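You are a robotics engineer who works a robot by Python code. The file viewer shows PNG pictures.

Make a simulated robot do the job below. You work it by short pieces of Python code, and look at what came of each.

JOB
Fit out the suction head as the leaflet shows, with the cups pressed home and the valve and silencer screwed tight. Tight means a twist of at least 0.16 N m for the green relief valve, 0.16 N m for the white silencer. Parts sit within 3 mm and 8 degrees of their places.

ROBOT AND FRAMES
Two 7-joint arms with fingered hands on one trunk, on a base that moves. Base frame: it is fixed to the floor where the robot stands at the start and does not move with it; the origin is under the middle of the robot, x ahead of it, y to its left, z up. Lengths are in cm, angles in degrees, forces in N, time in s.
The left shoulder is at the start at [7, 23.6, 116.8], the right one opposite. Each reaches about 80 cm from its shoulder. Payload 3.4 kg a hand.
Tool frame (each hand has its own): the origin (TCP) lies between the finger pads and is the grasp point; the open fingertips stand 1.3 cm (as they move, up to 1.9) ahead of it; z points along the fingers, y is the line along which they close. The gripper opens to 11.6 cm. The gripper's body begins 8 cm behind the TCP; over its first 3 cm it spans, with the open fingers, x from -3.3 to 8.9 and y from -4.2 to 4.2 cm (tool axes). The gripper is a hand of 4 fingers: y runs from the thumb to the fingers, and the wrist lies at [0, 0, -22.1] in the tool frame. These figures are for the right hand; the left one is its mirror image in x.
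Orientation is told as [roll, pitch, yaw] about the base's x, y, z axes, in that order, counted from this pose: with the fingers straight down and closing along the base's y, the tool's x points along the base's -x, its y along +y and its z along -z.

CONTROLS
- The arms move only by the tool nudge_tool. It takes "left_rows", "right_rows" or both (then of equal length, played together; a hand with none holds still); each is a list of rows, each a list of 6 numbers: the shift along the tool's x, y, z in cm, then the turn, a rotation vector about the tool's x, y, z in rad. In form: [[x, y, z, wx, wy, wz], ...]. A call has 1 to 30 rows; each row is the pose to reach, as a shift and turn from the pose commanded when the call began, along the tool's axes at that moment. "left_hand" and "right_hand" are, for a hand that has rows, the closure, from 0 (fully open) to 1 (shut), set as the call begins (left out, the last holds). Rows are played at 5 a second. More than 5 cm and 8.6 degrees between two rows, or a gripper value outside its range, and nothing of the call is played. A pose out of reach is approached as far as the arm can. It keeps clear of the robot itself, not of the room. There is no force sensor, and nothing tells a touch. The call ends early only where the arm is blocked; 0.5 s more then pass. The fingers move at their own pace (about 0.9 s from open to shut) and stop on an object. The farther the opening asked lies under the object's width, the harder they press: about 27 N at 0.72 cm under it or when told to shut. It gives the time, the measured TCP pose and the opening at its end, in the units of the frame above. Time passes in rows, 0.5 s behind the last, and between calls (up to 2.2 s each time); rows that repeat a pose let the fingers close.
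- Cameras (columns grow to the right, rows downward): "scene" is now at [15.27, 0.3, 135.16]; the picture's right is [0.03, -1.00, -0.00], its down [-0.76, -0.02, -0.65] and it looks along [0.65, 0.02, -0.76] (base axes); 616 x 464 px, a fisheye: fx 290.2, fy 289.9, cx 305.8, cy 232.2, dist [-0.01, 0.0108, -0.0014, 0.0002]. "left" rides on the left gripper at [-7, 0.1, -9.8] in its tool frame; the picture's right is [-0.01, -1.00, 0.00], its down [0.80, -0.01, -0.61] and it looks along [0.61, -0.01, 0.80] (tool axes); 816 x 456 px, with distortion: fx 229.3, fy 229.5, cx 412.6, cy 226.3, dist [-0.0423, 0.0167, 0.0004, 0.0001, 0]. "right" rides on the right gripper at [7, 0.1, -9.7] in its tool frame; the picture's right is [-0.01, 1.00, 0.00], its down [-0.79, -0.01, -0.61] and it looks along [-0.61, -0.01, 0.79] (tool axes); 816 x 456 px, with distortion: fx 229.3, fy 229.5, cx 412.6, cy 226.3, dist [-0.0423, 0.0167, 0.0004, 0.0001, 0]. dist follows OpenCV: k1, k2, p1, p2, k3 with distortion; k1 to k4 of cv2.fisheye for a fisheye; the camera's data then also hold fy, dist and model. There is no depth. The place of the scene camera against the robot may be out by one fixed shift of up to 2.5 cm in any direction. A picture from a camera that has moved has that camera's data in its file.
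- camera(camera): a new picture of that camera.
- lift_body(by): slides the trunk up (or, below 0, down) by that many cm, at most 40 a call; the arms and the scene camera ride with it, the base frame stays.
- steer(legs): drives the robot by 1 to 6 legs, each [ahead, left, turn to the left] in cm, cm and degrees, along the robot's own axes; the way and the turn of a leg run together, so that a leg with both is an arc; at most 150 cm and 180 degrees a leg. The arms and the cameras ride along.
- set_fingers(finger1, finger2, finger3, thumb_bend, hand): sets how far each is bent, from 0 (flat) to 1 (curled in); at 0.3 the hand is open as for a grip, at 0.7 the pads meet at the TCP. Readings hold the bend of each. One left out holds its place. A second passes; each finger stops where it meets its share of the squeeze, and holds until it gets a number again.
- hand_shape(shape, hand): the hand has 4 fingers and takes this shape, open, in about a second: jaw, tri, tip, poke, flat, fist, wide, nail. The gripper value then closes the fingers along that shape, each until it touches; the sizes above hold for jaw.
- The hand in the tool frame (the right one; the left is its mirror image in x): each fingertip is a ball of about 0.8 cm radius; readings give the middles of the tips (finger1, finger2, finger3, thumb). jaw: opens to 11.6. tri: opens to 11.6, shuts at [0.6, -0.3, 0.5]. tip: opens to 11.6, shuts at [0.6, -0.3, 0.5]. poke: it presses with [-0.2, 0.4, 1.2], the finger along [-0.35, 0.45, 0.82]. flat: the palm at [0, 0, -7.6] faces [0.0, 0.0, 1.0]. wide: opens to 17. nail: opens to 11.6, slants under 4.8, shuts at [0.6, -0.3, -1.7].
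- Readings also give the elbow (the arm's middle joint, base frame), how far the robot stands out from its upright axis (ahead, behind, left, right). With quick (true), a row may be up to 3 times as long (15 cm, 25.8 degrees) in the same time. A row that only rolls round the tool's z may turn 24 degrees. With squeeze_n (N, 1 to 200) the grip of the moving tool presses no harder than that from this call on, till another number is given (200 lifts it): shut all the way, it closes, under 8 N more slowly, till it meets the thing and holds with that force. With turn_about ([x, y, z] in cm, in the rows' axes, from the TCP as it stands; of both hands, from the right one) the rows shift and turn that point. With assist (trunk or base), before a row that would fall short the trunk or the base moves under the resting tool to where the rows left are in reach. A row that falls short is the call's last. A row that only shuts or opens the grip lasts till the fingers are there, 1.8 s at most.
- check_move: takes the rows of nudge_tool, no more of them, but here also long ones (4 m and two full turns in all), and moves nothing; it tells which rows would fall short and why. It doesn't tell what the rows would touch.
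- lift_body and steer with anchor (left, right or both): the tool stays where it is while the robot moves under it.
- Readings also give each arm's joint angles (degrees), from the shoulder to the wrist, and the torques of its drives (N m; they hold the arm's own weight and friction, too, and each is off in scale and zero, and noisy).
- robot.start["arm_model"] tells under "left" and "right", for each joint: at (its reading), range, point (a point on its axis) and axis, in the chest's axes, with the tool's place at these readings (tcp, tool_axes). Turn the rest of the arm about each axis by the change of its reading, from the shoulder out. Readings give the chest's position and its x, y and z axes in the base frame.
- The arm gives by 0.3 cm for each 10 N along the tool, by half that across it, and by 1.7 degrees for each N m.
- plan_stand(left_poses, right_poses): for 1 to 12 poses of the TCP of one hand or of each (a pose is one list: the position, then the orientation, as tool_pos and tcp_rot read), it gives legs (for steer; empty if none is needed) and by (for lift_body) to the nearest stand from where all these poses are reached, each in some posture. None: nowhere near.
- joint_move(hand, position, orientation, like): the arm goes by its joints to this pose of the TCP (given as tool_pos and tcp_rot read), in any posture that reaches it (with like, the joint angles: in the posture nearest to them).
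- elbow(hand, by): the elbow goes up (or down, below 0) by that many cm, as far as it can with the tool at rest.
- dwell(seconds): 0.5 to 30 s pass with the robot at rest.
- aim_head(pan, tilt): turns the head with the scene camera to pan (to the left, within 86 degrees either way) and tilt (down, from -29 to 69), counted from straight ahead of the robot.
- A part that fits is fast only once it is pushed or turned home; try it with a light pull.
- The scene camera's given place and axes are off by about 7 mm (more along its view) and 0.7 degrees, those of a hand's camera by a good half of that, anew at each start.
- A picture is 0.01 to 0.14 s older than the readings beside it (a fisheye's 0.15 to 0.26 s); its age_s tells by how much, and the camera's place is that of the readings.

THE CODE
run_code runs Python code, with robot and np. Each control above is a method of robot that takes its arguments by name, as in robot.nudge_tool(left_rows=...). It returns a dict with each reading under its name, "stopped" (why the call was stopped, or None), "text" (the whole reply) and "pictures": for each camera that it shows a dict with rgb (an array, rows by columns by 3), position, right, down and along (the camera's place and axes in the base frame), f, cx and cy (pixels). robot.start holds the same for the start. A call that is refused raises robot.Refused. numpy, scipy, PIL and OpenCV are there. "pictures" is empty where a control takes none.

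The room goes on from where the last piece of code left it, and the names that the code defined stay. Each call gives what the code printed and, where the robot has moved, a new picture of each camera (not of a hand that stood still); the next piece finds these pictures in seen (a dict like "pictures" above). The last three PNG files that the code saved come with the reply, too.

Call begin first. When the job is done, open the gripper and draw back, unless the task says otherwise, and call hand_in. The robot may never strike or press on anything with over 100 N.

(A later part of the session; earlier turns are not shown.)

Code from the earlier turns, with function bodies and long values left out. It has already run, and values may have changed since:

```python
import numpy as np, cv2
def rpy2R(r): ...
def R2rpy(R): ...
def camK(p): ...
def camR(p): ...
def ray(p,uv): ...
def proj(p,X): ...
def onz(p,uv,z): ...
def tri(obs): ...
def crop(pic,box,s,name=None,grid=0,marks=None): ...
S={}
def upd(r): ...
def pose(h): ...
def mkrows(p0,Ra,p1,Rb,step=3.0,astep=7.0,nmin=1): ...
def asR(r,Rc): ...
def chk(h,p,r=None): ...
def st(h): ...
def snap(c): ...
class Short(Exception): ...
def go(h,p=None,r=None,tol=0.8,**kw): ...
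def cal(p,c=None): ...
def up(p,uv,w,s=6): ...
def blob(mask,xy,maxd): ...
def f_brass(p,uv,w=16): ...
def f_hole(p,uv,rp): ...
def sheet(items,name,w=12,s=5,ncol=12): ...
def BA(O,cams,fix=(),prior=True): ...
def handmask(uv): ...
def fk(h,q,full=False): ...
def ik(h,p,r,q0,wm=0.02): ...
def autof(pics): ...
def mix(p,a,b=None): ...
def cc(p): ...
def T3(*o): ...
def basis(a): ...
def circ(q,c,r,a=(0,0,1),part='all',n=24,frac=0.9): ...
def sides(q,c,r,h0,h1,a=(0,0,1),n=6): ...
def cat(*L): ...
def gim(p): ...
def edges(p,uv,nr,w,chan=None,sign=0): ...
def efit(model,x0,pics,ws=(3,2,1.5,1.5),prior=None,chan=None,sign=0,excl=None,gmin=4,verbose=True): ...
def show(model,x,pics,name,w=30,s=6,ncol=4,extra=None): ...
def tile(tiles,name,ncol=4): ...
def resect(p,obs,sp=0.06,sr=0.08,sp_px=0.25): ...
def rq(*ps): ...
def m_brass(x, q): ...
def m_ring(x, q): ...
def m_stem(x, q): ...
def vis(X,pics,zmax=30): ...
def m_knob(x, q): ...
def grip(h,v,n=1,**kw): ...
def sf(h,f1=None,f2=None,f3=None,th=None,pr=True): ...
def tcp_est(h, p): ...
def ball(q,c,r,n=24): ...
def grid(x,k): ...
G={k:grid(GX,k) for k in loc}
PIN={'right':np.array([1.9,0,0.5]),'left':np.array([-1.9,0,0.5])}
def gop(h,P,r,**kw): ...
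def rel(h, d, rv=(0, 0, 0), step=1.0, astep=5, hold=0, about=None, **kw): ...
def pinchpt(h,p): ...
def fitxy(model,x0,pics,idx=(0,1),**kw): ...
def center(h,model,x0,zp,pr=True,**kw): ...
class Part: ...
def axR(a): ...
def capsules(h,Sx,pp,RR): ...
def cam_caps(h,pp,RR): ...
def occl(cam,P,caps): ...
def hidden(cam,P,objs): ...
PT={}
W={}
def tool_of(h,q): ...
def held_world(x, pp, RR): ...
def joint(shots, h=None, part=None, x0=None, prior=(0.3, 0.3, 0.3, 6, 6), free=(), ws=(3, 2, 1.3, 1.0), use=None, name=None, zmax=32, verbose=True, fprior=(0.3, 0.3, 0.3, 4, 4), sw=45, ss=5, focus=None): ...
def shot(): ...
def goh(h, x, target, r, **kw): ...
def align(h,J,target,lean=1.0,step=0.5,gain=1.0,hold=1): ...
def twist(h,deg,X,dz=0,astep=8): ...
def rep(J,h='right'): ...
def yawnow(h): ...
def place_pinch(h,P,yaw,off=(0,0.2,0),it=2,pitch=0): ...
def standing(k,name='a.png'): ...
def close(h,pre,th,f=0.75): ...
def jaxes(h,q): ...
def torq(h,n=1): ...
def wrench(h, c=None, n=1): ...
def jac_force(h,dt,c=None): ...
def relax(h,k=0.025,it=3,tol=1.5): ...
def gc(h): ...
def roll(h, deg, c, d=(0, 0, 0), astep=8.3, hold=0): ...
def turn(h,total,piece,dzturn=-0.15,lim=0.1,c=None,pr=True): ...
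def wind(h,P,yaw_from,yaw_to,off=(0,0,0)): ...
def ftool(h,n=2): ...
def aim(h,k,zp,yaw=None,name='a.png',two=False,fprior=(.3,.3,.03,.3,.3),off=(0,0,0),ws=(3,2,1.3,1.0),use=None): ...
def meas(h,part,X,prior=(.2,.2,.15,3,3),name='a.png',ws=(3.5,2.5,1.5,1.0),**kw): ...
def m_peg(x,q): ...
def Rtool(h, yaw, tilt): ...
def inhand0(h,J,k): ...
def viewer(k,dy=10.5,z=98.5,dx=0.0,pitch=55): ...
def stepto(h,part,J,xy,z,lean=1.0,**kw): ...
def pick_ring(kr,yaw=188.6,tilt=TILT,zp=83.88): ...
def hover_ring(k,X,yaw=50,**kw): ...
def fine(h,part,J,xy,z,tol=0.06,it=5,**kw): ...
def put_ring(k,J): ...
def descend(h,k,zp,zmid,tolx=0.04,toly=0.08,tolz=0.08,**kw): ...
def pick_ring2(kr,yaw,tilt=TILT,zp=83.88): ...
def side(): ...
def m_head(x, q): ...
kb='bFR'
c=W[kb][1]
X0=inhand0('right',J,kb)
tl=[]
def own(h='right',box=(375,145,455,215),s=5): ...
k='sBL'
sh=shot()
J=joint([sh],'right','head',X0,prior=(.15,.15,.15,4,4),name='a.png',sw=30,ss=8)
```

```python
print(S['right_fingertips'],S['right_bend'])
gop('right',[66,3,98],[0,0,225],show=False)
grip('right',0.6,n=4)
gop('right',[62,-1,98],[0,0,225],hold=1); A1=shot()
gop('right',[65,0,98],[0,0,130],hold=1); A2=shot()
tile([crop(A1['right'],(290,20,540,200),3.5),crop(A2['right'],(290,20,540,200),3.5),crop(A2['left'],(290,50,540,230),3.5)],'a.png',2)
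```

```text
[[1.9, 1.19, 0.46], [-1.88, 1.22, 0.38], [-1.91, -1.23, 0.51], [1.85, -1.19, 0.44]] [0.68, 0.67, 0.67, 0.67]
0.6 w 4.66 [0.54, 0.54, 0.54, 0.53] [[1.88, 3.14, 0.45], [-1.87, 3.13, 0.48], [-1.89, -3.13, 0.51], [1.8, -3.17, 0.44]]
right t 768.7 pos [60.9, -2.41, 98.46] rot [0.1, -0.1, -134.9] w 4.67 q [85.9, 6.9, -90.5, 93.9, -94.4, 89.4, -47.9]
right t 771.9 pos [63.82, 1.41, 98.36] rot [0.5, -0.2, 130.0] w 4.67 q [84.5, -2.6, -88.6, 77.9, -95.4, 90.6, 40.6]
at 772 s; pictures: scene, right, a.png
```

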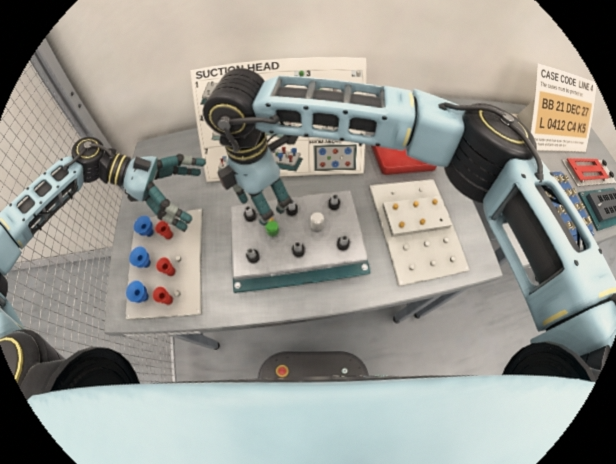

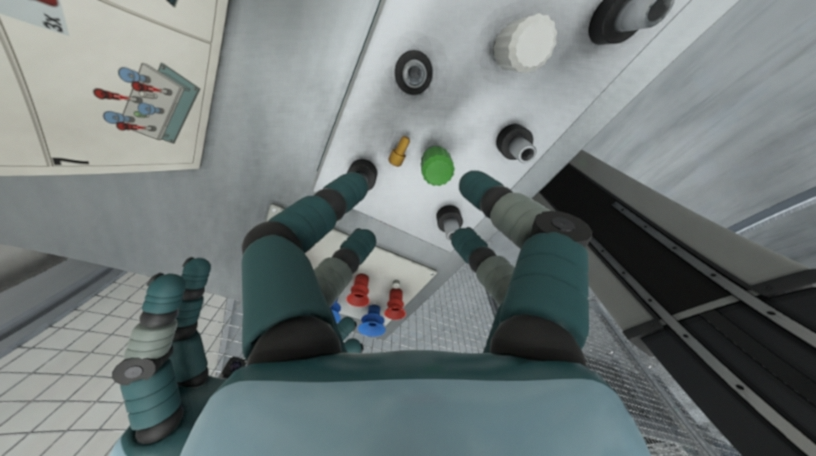

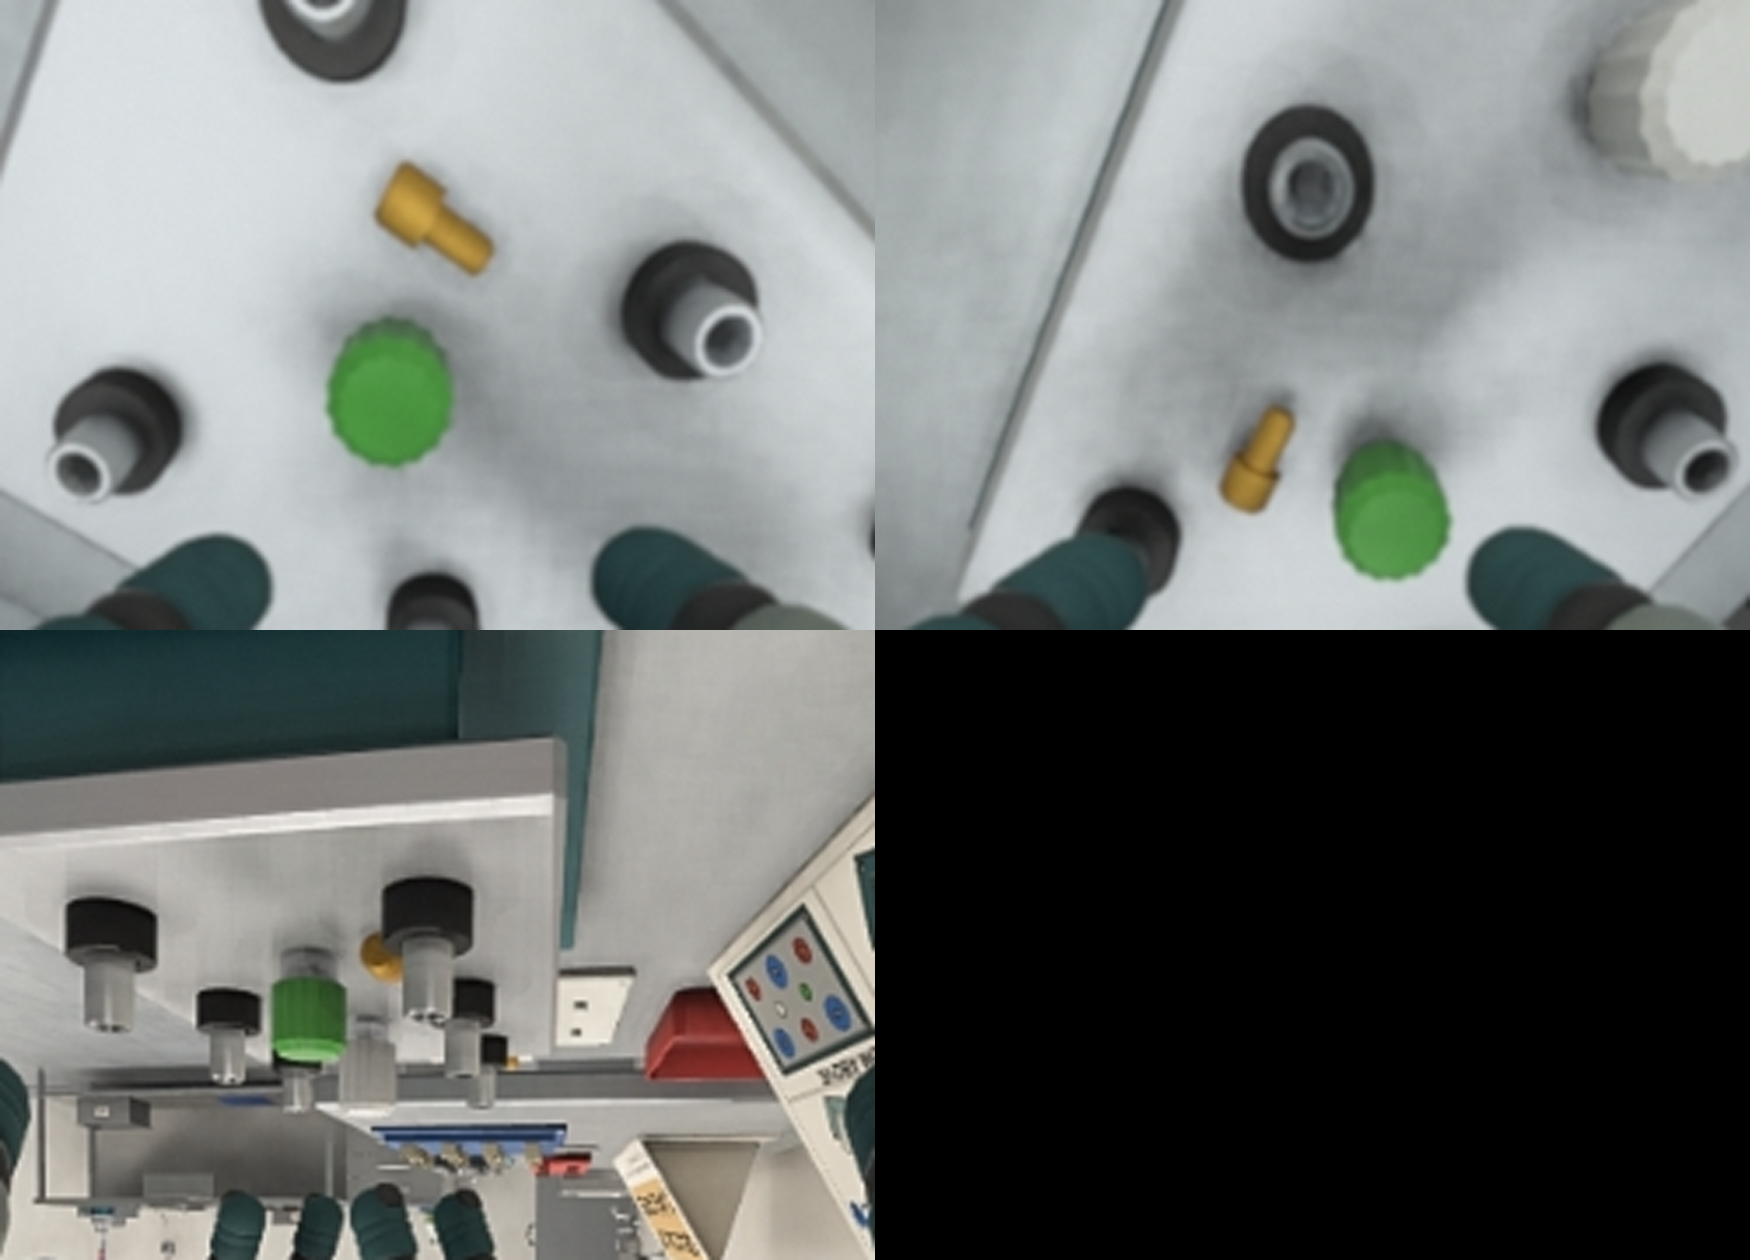

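```python
Jq=joint([A1,A2],free=['rsBM'],fprior=(.02,.02,.02,.3,.3),verbose=False); QQ=Jq['Q']
q1,q2=QQ[0],QQ[2]
top=tri([(q1,(290+392/3.5,20+188/3.5)),(q2,(290+(1242-875)/3.5,20+500/3.5))]); tip=tri([(q1,(290+484/3.5,20+261/3.5)),(q2,(290+(1283-875)/3.5,20+413/3.5))]); print(top,tip)
def m_ins(x,q): # underside centre xyz, azimuth, elevation of the axis (to the head), shank r, shank length
    a=np.array([np.cos(np.radians(x[3]))*np.cos(np.radians(x[4])),np.sin(np.radians(x[3]))*np.cos(np.radians(x[4])),np.sin(np.radians(x[4]))])
    pt=Part([(x[5],-x[6]),(x[5],0),(0.65,0),(0.65,0.87),(0.54,1.03)])
    e1=np.cross([0,0,1.],a);e1/=np.linalg.norm(e1); R=np.c_[e1,np.cross(a,e1),a]; c=np.array(x[:3]); v=(q['position']-c)@R; t0=np.arctan2(v[1],v[0]); d=np.hypot(v[0],v[1]); P=[];T=[]
    for r,h0,h1 in ((x[5],-x[6]+.15,-.35),(0.65,.1,.8)):
        for s in (1,-1):
            t=t0+s*np.arccos(r/d)
            for h in np.linspace(h0,h1,6): P.append([r*np.cos(t),r*np.sin(t),h]);T.append([0,0,1.])
    for r,h,sg in ((x[5],-x[6],-1),(0.54,1.03,1)):
        tt=t0+(np.pi if v[2]*sg>h*sg else 0)+np.linspace(-1,1,7)
        for t in tt: P.append([r*np.cos(t),r*np.sin(t),h]);T.append([-np.sin(t),np.cos(t),0])
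    return c+np.array(P)@R.T,np.array(T)@R.T
a=top[0]-tip[0]; L=np.linalg.norm(a); a/=L; print(L)
xi=efit(m_ins,[*(top[0]-a*1.03),np.degrees(np.arctan2(a[1],a[0])),np.degrees(np.arcsin(a[2])),0.4,L-1.03],[q1,q2],ws=(2,1.5,1.2,1))
show(m_ins,xi,[q1,q2],'a.png',w=26,s=9)
```

```text
(array([64.83,  2.34, 89.88]), [0.8, 0.6]) (array([65.26,  0.1 , 89.72]), [0.1, 0.1])
2.28505001941343
fit [ 64.99   1.46  89.56 101.82  -0.2    0.4    1.37] n 76 of 76 med 0.01
at 772 s; pictures: a.png
```

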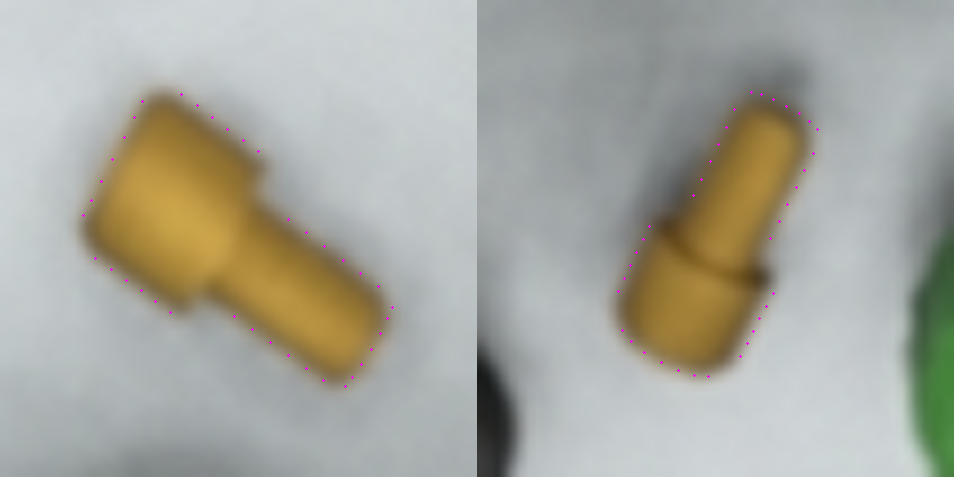

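```python
PT['ins']=Part([(0.32,0),(0.4,0.1),(0.4,1.4),(0.65,1.4),(0.65,2.27),(0.54,2.43)],skip=(1,2,4))
grip('right',0.82,n=4)
gop('right',[65,-22,98],[0,0,170],show=False)
kb='bFM'; c=W[kb][1]
gop('right',[c[0],c[1],93],Rtool('right',188.6,0),show=False)
gop('right',[c[0],c[1],88],Rtool('right',188.6,0),hold=1)
J=descend('right',kb,85.6,86.6,name=None)
sf('right',0.635,None,None,0.635)
d,rv,J=aim('right',kb,85.3,name=None); rel('right',d*[1,1,1]+[0,0,-0.08],hold=1); d,rv,J=aim('right',kb,85.4,name=None); print(S['right_joint torques'])
tl=[own()]
for b in (0.655,0.67):
    sf('right',b,None,None,b); tl.append(own()); print(wrench('right'))
tile(tl,'a.png',3)
```

```text
0.82 w 1.99 [0.63, 0.63, 0.63, 0.63] [[1.81, 1.8, 0.51], [-1.84, 1.77, 0.4], [-1.91, -1.84, 0.53], [1.77, -1.77, 0.46]]
right t 778.8 pos [65.68, -34.51, 88.63] rot [-0.3, 0.2, -171.6] w 1.99 q [74.2, 60.9, -93.5, 107.8, -102.9, 75.6, -49.5]
bFM [ 67.49 -34.1   84.48] err [ 0.05  0.26 -1.55] tool [ 0.08 -0.24  1.55] rpy [  -0.25    0.18 -171.6 ]
bFM [ 67.49 -34.11  84.48] err [ 0.04  0.19 -0.89] tool [ 0.06 -0.18  0.9 ] rpy [  -0.26    0.23 -171.62]
bFM [ 67.48 -34.11  84.48] err [0.02 0.12 0.06] tool [ 0.04 -0.11 -0.06] rpy [  -0.24    0.27 -171.59]
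bFM [ 67.5  -34.11  84.48] err [ 0.   -0.03 -0.01] tool [-0.    0.03  0.01] rpy [  -0.29    0.3  -171.57]
{'finger1': 0.635, 'thumb_bend': 0.635} w 2.11 [0.63, 0.63, 0.63, 0.63] [[1.81, 1.8, 0.51], [-1.84, 1.77, 0.4], [-1.91, -1.84, 0.53], [1.77, -1.77, 0.46]]
bFM [ 67.48 -34.11  84.48] err [ 0.   -0.05 -0.26] tool [-0.01  0.05  0.26] rpy [  -0.29    0.29 -171.58]
bFM [ 67.47 -34.09  84.48] err [0.   0.01 0.04] tool [ 0.   -0.01 -0.04] rpy [  -0.31    0.3  -171.55]
[8.88, 1.67, 5.5, 1.47, -0.07, -0.17, -0.04]
{'finger1': 0.655, 'thumb_bend': 0.655} w 1.54 [0.66, 0.63, 0.63, 0.65] [[1.91, 1.46, 0.53], [-1.84, 1.77, 0.4], [-1.91, -1.84, 0.53], [1.86, -1.58, 0.47]]
[ 0.17 -0.5  -0.02]
{'finger1': 0.67, 'thumb_bend': 0.67} w 1.15 [0.67, 0.63, 0.63, 0.65] [[1.91, 1.21, 0.49], [-1.84, 1.77, 0.4], [-1.91, -1.84, 0.53], [1.77, -1.45, 0.35]]
[ 0.09 -1.54 -0.04]
at 785 s; pictures: scene, right, a.png
```

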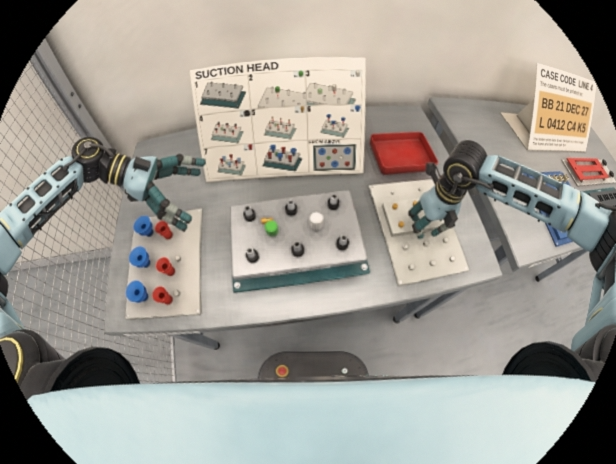

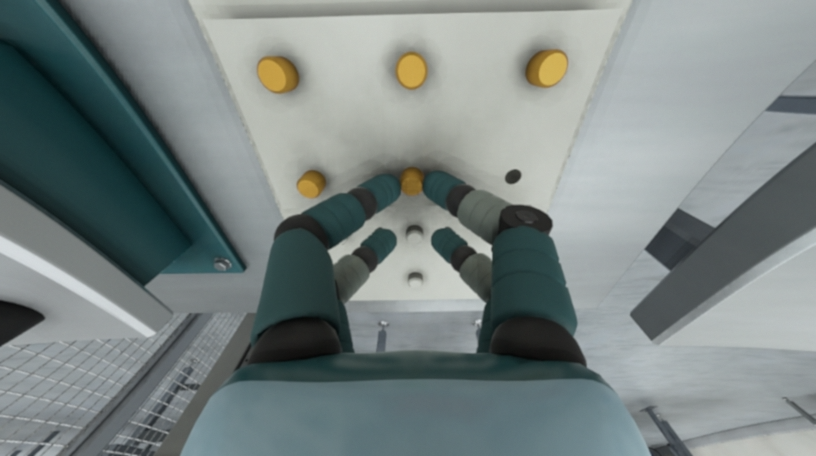

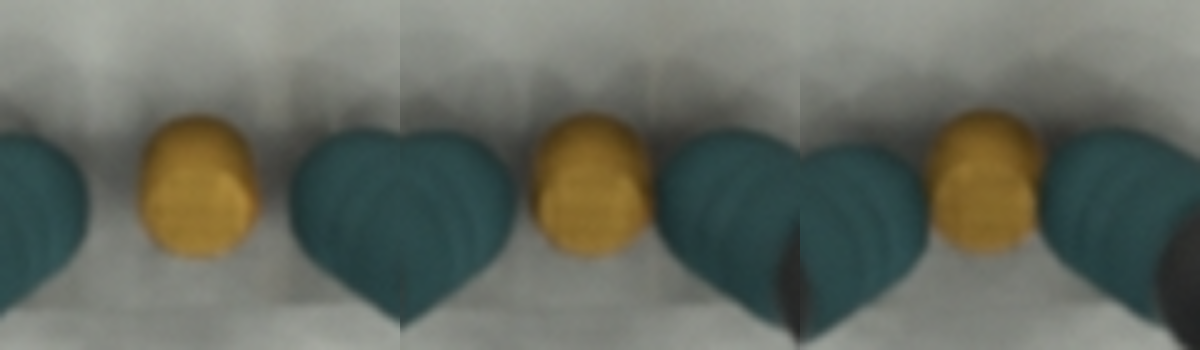

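```python
rel('right',[0,0,0.9],step=0.3); tl=[own()]; print(S['right_fingertips'][0],S['right_fingertips'][3],S['right_width'],S['right_tool_pos'])
for i in range(5):
    upd(robot.dwell(seconds=4)); tl.append(own()); print(S['right_fingertips'][0],S['right_fingertips'][3],S['right_width'],S['right_tool_pos'])
tile(tl,'a.png',3)
```

```text
[1.88, 1.33, 0.57] [1.97, -1.27, 0.44] 1.06 [65.7, -34.21, 86.53]
[1.88, 1.33, 0.57] [1.97, -1.27, 0.44] 1.06 [65.69, -34.22, 86.52]
[1.88, 1.33, 0.57] [1.97, -1.27, 0.44] 1.06 [65.69, -34.22, 86.52]
[1.88, 1.33, 0.57] [1.97, -1.27, 0.44] 1.06 [65.69, -34.22, 86.52]
[1.88, 1.33, 0.57] [1.97, -1.27, 0.44] 1.06 [65.69, -34.22, 86.52]
[1.88, 1.33, 0.57] [1.97, -1.27, 0.44] 1.06 [65.69, -34.22, 86.52]
at 806 s; pictures: scene, right, a.png
```

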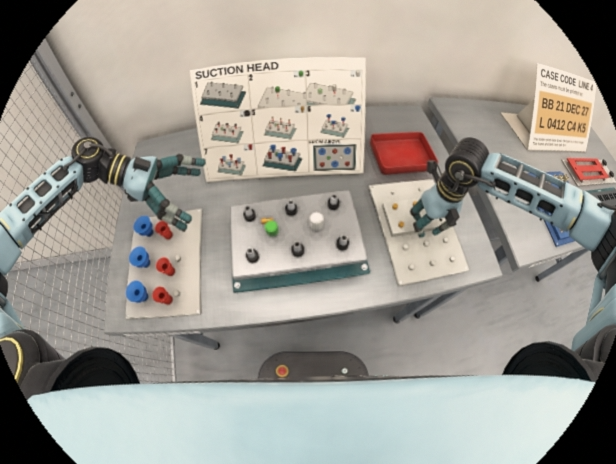

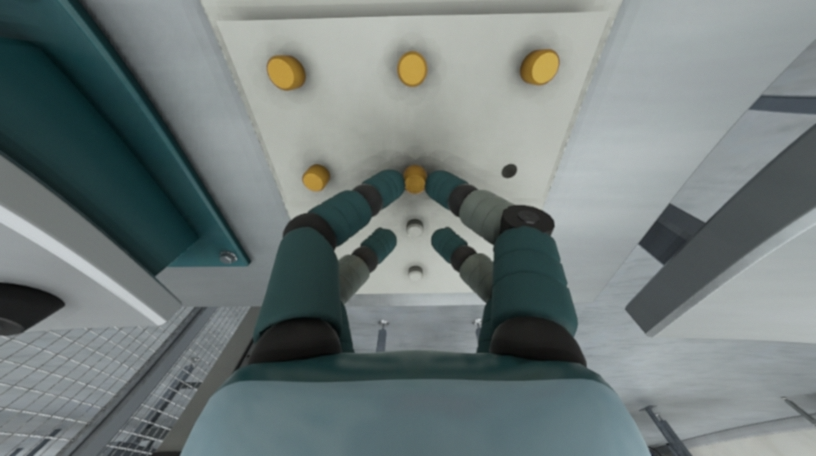

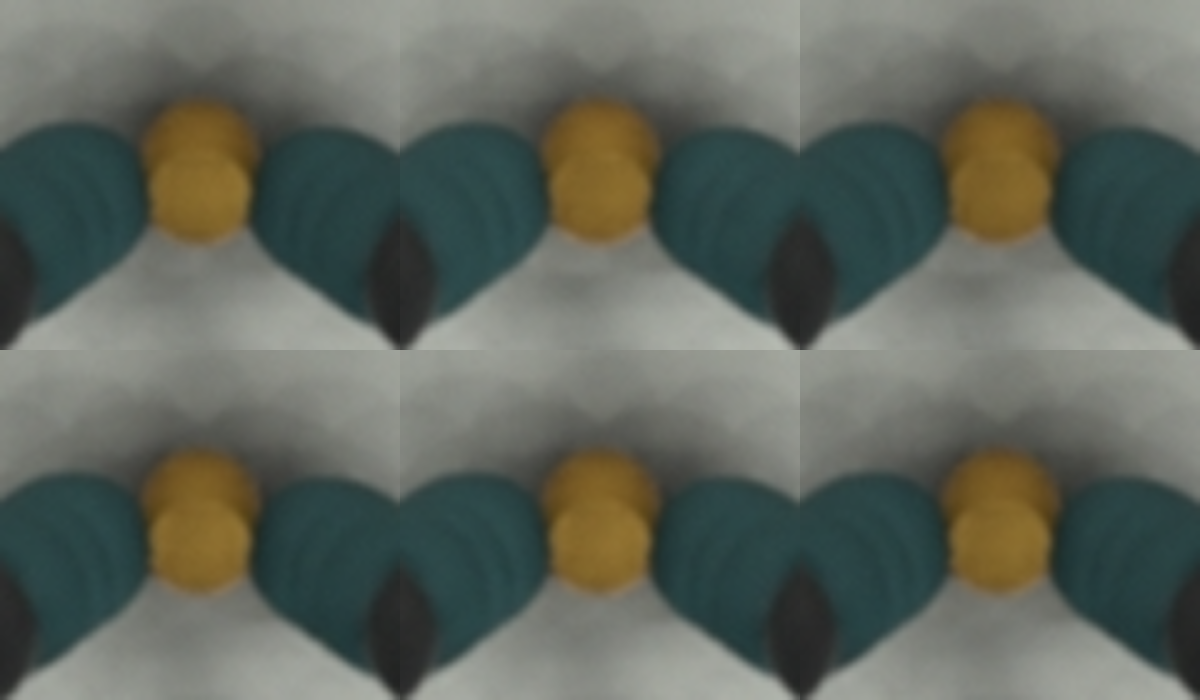

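```python
Xi=np.array([1.9,0,2.8,0,0]); del W[kb]
rel('right',[0,0,1.8],step=0.4); J=joint([{'right':snap('right')}],'right','ins',Xi,prior=(.1,.15,.08,3,3),verbose=True); tl=[own()]
rel('right',[0,0,8],step=2); tl.append(own())
gop('right',[66,-18,97],[0,0,205],show=False); tl.append(own()); tile(tl,'b.png',3)
J2=joint([{'right':snap('right')}],'right','ins',J['x'],prior=(.1,.15,.08,3,3))
if np.abs(J2['x']-J['x'])[:3].max()<0.1:
    k='sBL'; gop('right',[*G[k],96.8],[0,0,225],show=False); gop('right',[*G[k],95.7],[0,0,225],hold=1)
    J=meas('right','ins',J['x'],prior=(.15,.15,.1,4,4),sw=30,ss=8)
```

```text
held [ 1.98  0.07  2.83  0.57 -1.37] sd [0.03 0.02 0.07 0.72 0.73] n [20] world [ 67.53 -34.17  85.49] lean [0.13 1.14]
held [ 2.02  0.08  2.84  0.08 -1.81] sd [0.03 0.02 0.07 0.72 0.87] n [20] world [ 65.97 -18.08  94.63] lean [-0.51  1.4 ]
right t 814.3 pos [65.13, 3.53, 96.13] rot [0.2, -0.1, -135.0] w 1.05 q [82.8, -8.7, -91.0, 67.9, -96.9, 87.3, -58.0]
held [ 2.05  0.13  2.76  0.13 -3.65] sd [0.02 0.02 0.03 0.68 0.7 ] n [21, 28] world [66.74  4.85 93.42] lean [-2.64  2.76]
at 814 s; pictures: scene, right, b.png, a.png
```

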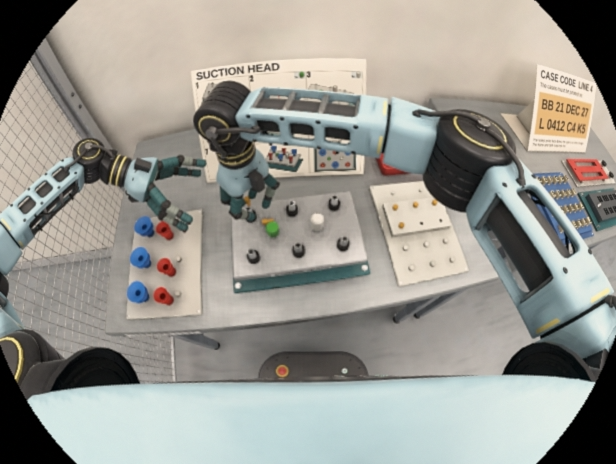

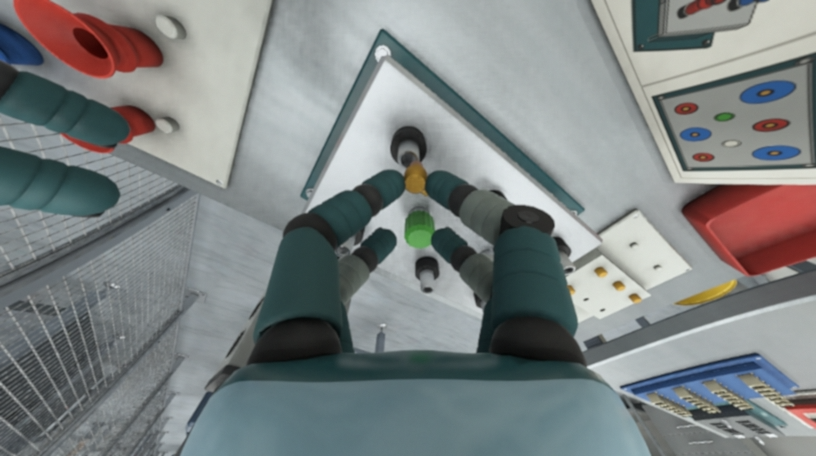

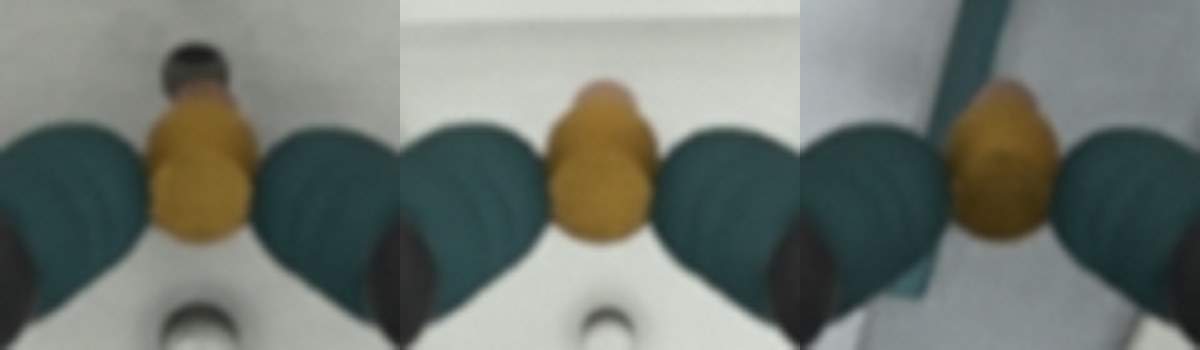

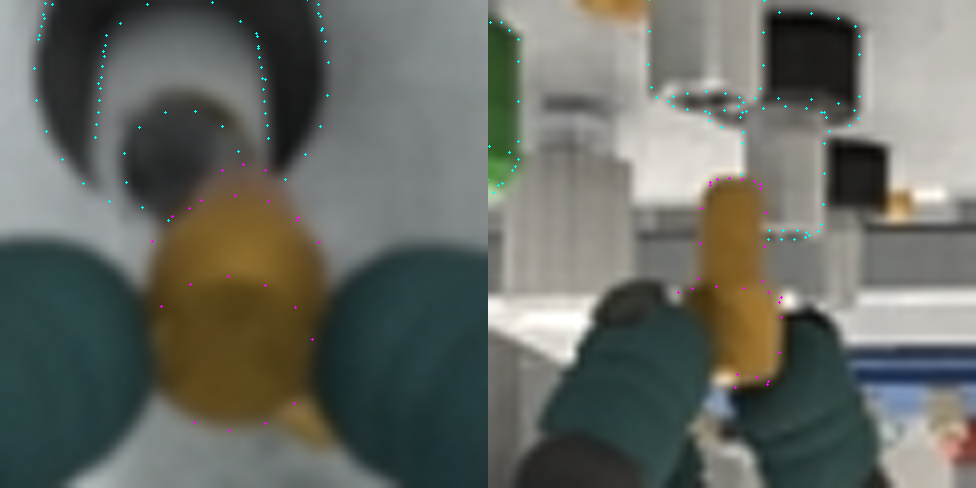

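```python
pi=dict(prior=(.05,.05,.05,1.5,1.5),sw=30,ss=8)
J=fine('right','ins',J,G[k],92.8,tol=0.05,it=6,**pi)
for z in (92.45,92.15):
    J=stepto('right','ins',J,G[k],z,lean=0,**pi)
```

```text
z 92.96 err [ 0.06 -0.01] lean [ 0.19 -0.07] x [ 2.05  0.14  2.74  0.25 -3.62] F [ 0.08 -0.2   0.01] tq [11.55, -1.93, 5.54, 0.61]
z 92.72 err [-0.04  0.05] lean [ 0.34 -0.21] x [ 2.05  0.13  2.75  0.17 -3.44] F [-0.04 -0.55 -0.04] tq [11.56, -1.99, 5.52, 0.75]
z 92.85 err [0.01 0.01] lean [ 0.76 -0.31] x [ 2.05  0.11  2.73  0.44 -3.03] F [0.43 0.07 0.  ] tq [12.35, -1.12, 5.77, 1.09]
z 92.44 err [ 0.02 -0.1 ] lean [ 0.52 -0.26] x [ 2.04  0.12  2.77  0.27 -3.28] F [ 0.02 -0.48 -0.05] tq [11.53, -1.83, 5.49, 0.77]
z 92.18 err [0.06 0.06] lean [ 0.72 -0.44] x [ 2.05  0.13  2.76  0.25 -3.04] F [-0.17 -0.46 -0.01] tq [11.57, -2.02, 5.4, 0.74]
at 818 s; pictures: scene, right, a.png
```

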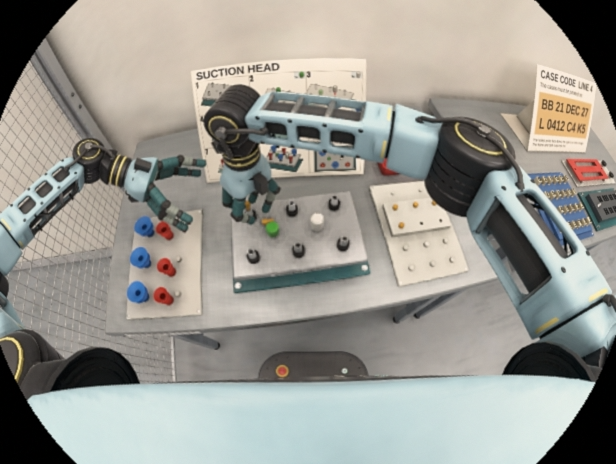

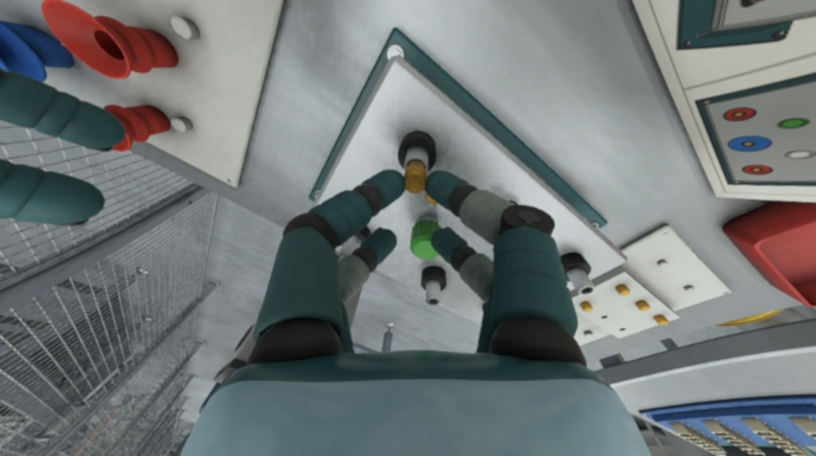

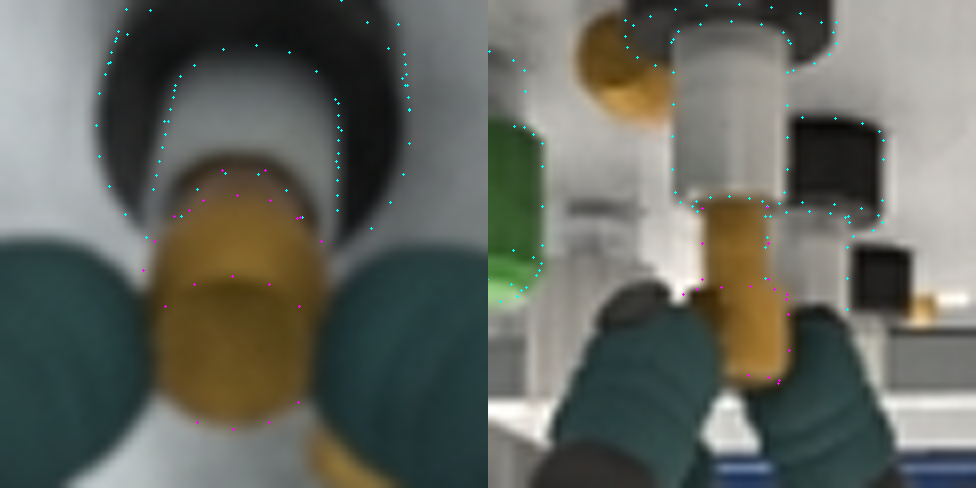

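```python
for z in (91.6,91.15):
    J=stepto('right','ins',J,G[k],z,lean=0,**pi)
rel('right',[0,0,-0.2],hold=1); J=meas('right','ins',J['x'],**pi); print(S['right_joint torques'])
sf('right',0.625,None,None,0.625); rel('right',[0,0,4],step=0.8)
W['i'+k]=('ins',[*G[k],91.07]); J=joint([shot()],free=['i'+k],name='b.png',fprior=(.1,.1,.2,2,2),sw=30,ss=8)
```

```text
z 91.61 err [-0.06  0.03] lean [ 0.47 -0.83] x [ 2.07  0.17  2.76 -0.15 -3.  ] F [ 0.   -0.5   0.02] tq [11.38, -1.33, 5.3, 1.19]
z 91.13 err [-0.04  0.04] lean [ 0.14 -0.85] x [ 2.09  0.17  2.77 -0.41 -3.19] F [-0.22 -0.49  0.  ] tq [11.46, -1.74, 5.38, 1.2]
held [ 2.1   0.14  2.68 -1.38 -3.56] sd [0.03 0.03 0.03 0.9  0.97] n [16, 12] world [66.35  5.13 91.01] lean [-0.83 -1.4 ]
[11.16, -1.48, 5.13, 0.61, -0.01, -0.07, -0.04]
{'finger1': 0.625, 'thumb_bend': 0.625} w 2.31 [0.63, 0.63, 0.63, 0.62] [[1.97, 1.86, 0.43], [-1.84, 1.77, 0.4], [-1.91, -1.84, 0.53], [1.85, -1.89, 0.43]]
isBL [66.39  5.08 91.13] lean [-0.6   0.48] sd [0.04 0.04 0.02 1.07 1.12]
at 822 s; pictures: scene, right, a.png, b.png
```

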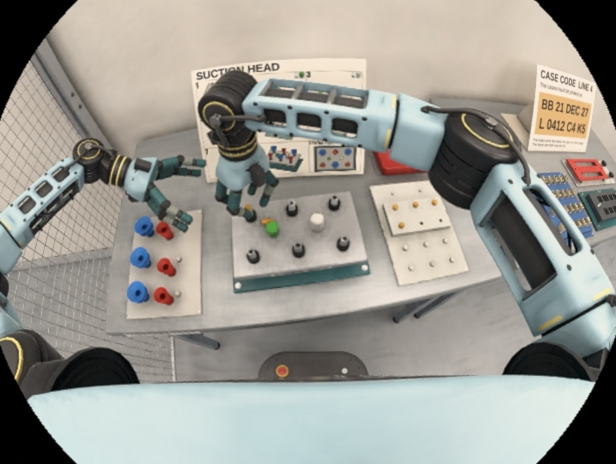

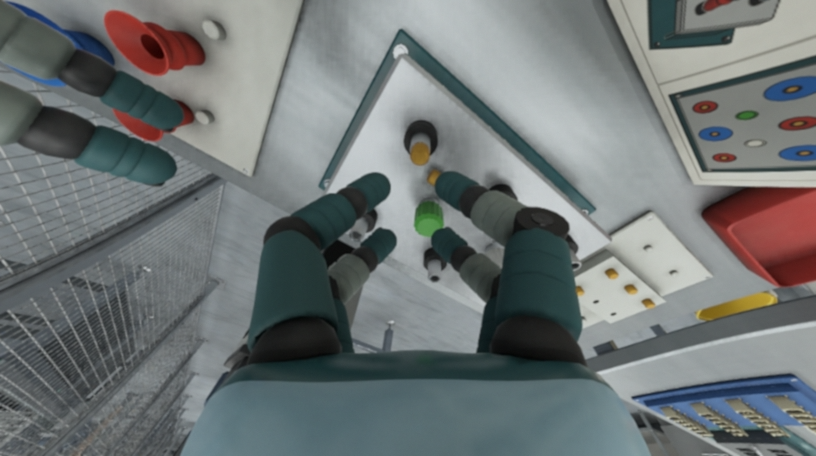

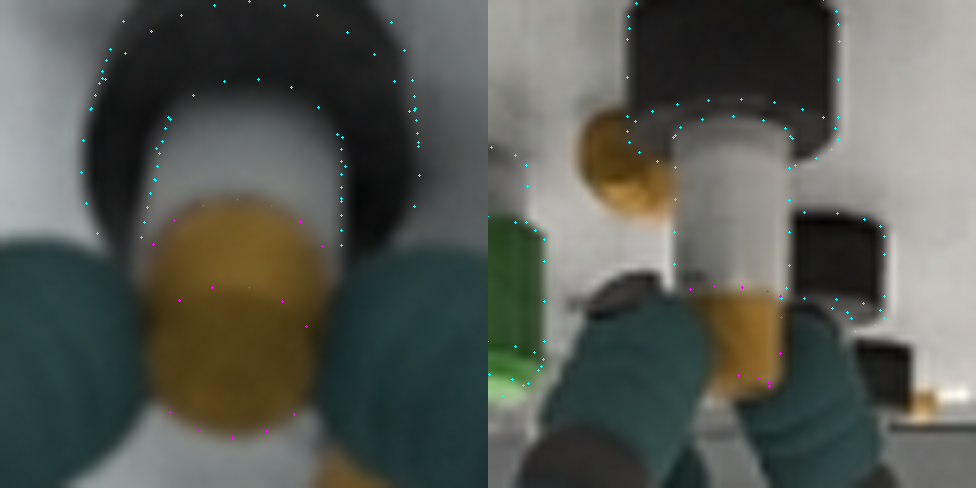

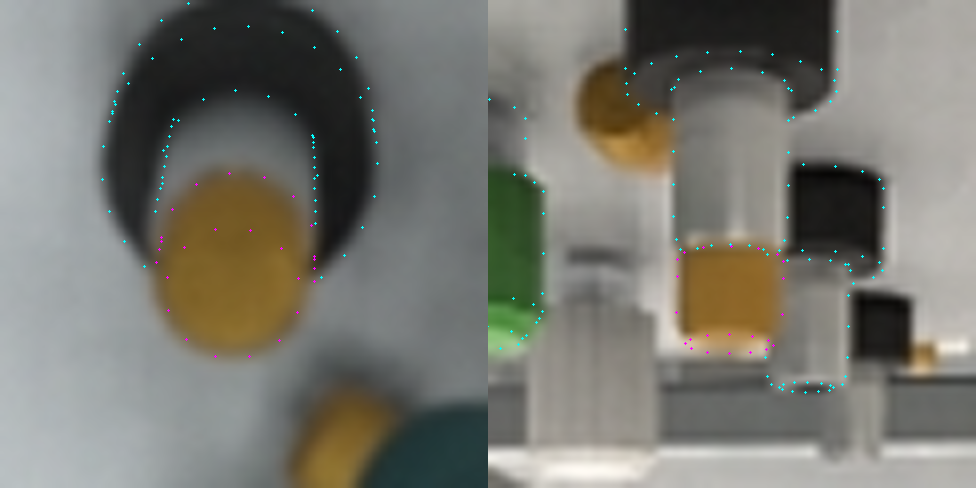

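```python
def pick_ins(kb,tilt=0):
    c=W[kb][1]; R=Rtool('right',188.6,tilt)
    p,_=pose('right'); rel('right',[0,0,98-p[2]],step=2)
    gop('right',[65,-24,97.5],[0,0,195],show=False)
    gop('right',[c[0],c[1],93],R,show=False)
    gop('right',[c[0],c[1],88],R,hold=1,show=False)
    J=descend('right',kb,85.6,86.6,name=None,toly=0.06)
    sf('right',0.635,None,None,0.635,pr=False)
    d,rv,J=aim('right',kb,85.3,name=None); rel('right',d+[0,0,-0.08],hold=1); d,rv,J=aim('right',kb,85.4,name=None)
    if d[2]<-0.06: rel('right',[0,0,-0.1],hold=1); d,rv,J=aim('right',kb,85.4,name=None)
    if np.linalg.norm(d[:2])>0.12 or abs(d[2])>0.15: raise Short('not centred')
    X0=inhand0('right',J,kb); a=np.array([np.tan(np.radians(X0[3])),np.tan(np.radians(X0[4])),-1]); X0[:3]-=1.4*a/np.linalg.norm(a)
    for b in (0.655,0.67): sf('right',b,None,None,b,pr=False)
    rel('right',[0,0,0.9],step=0.3); print('width',S['right_width'],S['right_fingertips'][0],S['right_fingertips'][3])
    if S['right_width']>1.2: sf('right',0.678,None,None,0.675)
    rel('right',[0,0,1.6],step=0.4); del W[kb]
    J=joint([{'right':snap('right')}],'right','ins',X0,prior=(.1,.15,.08,3,3),name='c.png',sw=30,ss=8); print(J['x']-X0)
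    return J['x']
def hover_ins(k,X,yaw=225):
    p,_=pose('right'); rel('right',[0,0,98.5-p[2]],step=2)
    viewer(k)
    gop('right',[64,-22,98],[0,0,205],show=False)
    gop('right',[*G[k],97.5],[0,0,yaw],show=False); gop('right',[*G[k],95.7],[0,0,yaw],hold=1,show=False)
    return meas('right','ins',X,prior=(.15,.15,.1,4,4),sw=30,ss=8)
def put_ins(k,J):
    J=fine('right','ins',J,G[k],92.8,tol=0.05,it=6,**pi); x0=J['x'].copy()
    for z in (92.45,92.15,91.6,91.15):
        J=stepto('right','ins',J,G[k],z,lean=0,**pi)
        if J['c'][2]>z+0.2 or np.abs(J['x']-x0)[3:].max()>4 or abs(J['x'][2]-x0[2])>0.15: raise Short('insert lags or tilts')
    rel('right',[0,0,-0.2],hold=1)
    sf('right',0.625,None,None,0.625,pr=False); rel('right',[0,0,4],step=0.8)
    W['i'+k]=('ins',[*G[k],91.07]); return joint([shot()],free=['i'+k],name='b.png',fprior=(.1,.1,.2,2,2),sw=30,ss=8)
X=pick_ins('bFL'); k='sFL'; J=hover_ins(k,X); J=put_ins(k,J)
```

```text
bFL [ 66.66 -28.62  84.48] err [ 0.11  0.23 -1.64] tool [ 0.15 -0.21  1.64] rpy [   0.05   -0.27 -171.88]
bFL [ 66.63 -28.65  84.48] err [-0.03 -0.03 -0.96] tool [-0.03  0.03  0.96] rpy [  -0.07   -0.19 -171.62]
bFL [ 66.66 -28.63  84.48] err [-0.04  0.07 -0.  ] tool [-0.03 -0.08  0.  ] rpy [  -0.03   -0.13 -171.85]
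bFL [ 66.65 -28.62  84.48] err [ 0.09 -0.09  0.07] tool [ 0.08  0.1  -0.07] rpy [  -0.02   -0.06 -171.77]
bFL [ 66.61 -28.68  84.48] err [-0.03 -0.05  0.04] tool [-0.04  0.04 -0.04] rpy [  -0.23   -0.15 -171.59]
bFL [ 66.61 -28.67  84.48] err [-0.05  0.01 -0.02] tool [-0.05 -0.01  0.02] rpy [  -0.2    -0.15 -171.6 ]
bFL [ 66.62 -28.68  84.48] err [ 0.05 -0.03 -0.05] tool [0.05 0.04 0.05] rpy [  -0.2    -0.06 -171.63]
bFL [ 66.62 -28.67  84.48] err [-0.05 -0.09 -0.03] tool [-0.07  0.09  0.03] rpy [  -0.17   -0.13 -171.62]
bFL [ 66.63 -28.67  84.48] err [-0.05 -0.04 -0.3 ] tool [-0.05  0.03  0.3 ] rpy [  -0.18   -0.13 -171.63]
bFL [ 66.63 -28.64  84.48] err [ 0.08 -0.02  0.01] tool [ 0.07  0.03 -0.01] rpy [  -0.22    0.03 -171.63]
width 1.13 [1.89, 1.29, 0.53] [1.68, -1.26, 0.62]
held [ 1.87  0.06  2.75  0.99 -2.6 ] sd [0.03 0.02 0.07 0.84 0.89] n [19] world [ 66.7  -28.65  85.36] lean [0.68 2.68]
[-0.09  0.02 -0.01  0.96 -2.38]
left elbow [30.3, 42.2, 122.59] [61.2, 92.4, -84.7, 117.4, -39.0, 56.5, -4.0]
held [ 1.88  0.1   2.8  -0.51 -4.7 ] sd [0.02 0.02 0.02 0.69 0.63] n [22, 26] world [56.76  3.54 93.42] lean [-3.4  2.8]
z 92.81 err [0.08 0.11] lean [0.01 0.41] x [ 1.85  0.1   2.82 -0.14 -4.86] F [ 0.47 -0.48 -0.05] tq [10.18, -1.13, 6.55, 1.06]
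z 92.87 err [-0.03  0.05] lean [0.22 0.25] x [ 1.85  0.11  2.82  0.12 -4.96] F [-0.02 -0.49  0.02] tq [10.06, -1.16, 6.4, 1.29]
z 92.87 err [-0.04  0.05] lean [0.22 0.51] x [ 1.85  0.12  2.81  0.29 -5.17] F [ 0.18 -0.09 -0.03] tq [10.49, -1.93, 6.21, 0.86]
z 92.88 err [-0.04  0.05] lean [0.17 0.56] x [ 1.85  0.12  2.81  0.28 -5.24] F [ 0.15 -0.26 -0.  ] tq [10.66, -1.58, 6.23, 1.08]
z 92.75 err [0.1  0.04] lean [-0.05  0.5 ] x [ 1.85  0.11  2.81  0.07 -5.38] F [-0.14 -0.59 -0.03] tq [10.11, -1.91, 6.05, 0.87]
z 92.83 err [-0.1  -0.06] lean [0.1  0.56] x [ 1.84  0.11  2.81  0.3  -5.26] F [0.44 0.03 0.02] tq [10.96, -1.11, 6.41, 1.29]
z 92.38 err [0.03 0.04] lean [0.17 0.85] x [ 1.84  0.12  2.81  0.49 -5.41] F [-0.23 -0.64 -0.  ] tq [10.11, -1.89, 6.03, 0.96]
z 92.23 err [ 0.04 -0.01] lean [-0.14  0.49] x [ 1.86  0.11  2.8   0.05 -5.42] F [-0.19 -0.54  0.  ] tq [10.08, -1.16, 5.99, 1.33]
z 91.59 err [ 0.05 -0.01] lean [-0.04  0.32] x [ 1.87  0.11  2.82  0.01 -5.27] F [-0.2  -0.5  -0.02] tq [10.04, -1.62, 5.98, 1.14]
z 91.07 err [-0.02 -0.01] lean [-0.05  0.3 ] x [ 1.87  0.12  2.85 -0.05 -5.22] F [-0.2  -0.49  0.02] tq [10.02, -1.69, 5.98, 1.44]
isFL [56.88  3.67 91.05] lean [-0.83 -0.46] sd [0.03 0.04 0.02 0.96 0.98]
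at 855 s; pictures: scene, right, left, c.png, a.png, b.png
```

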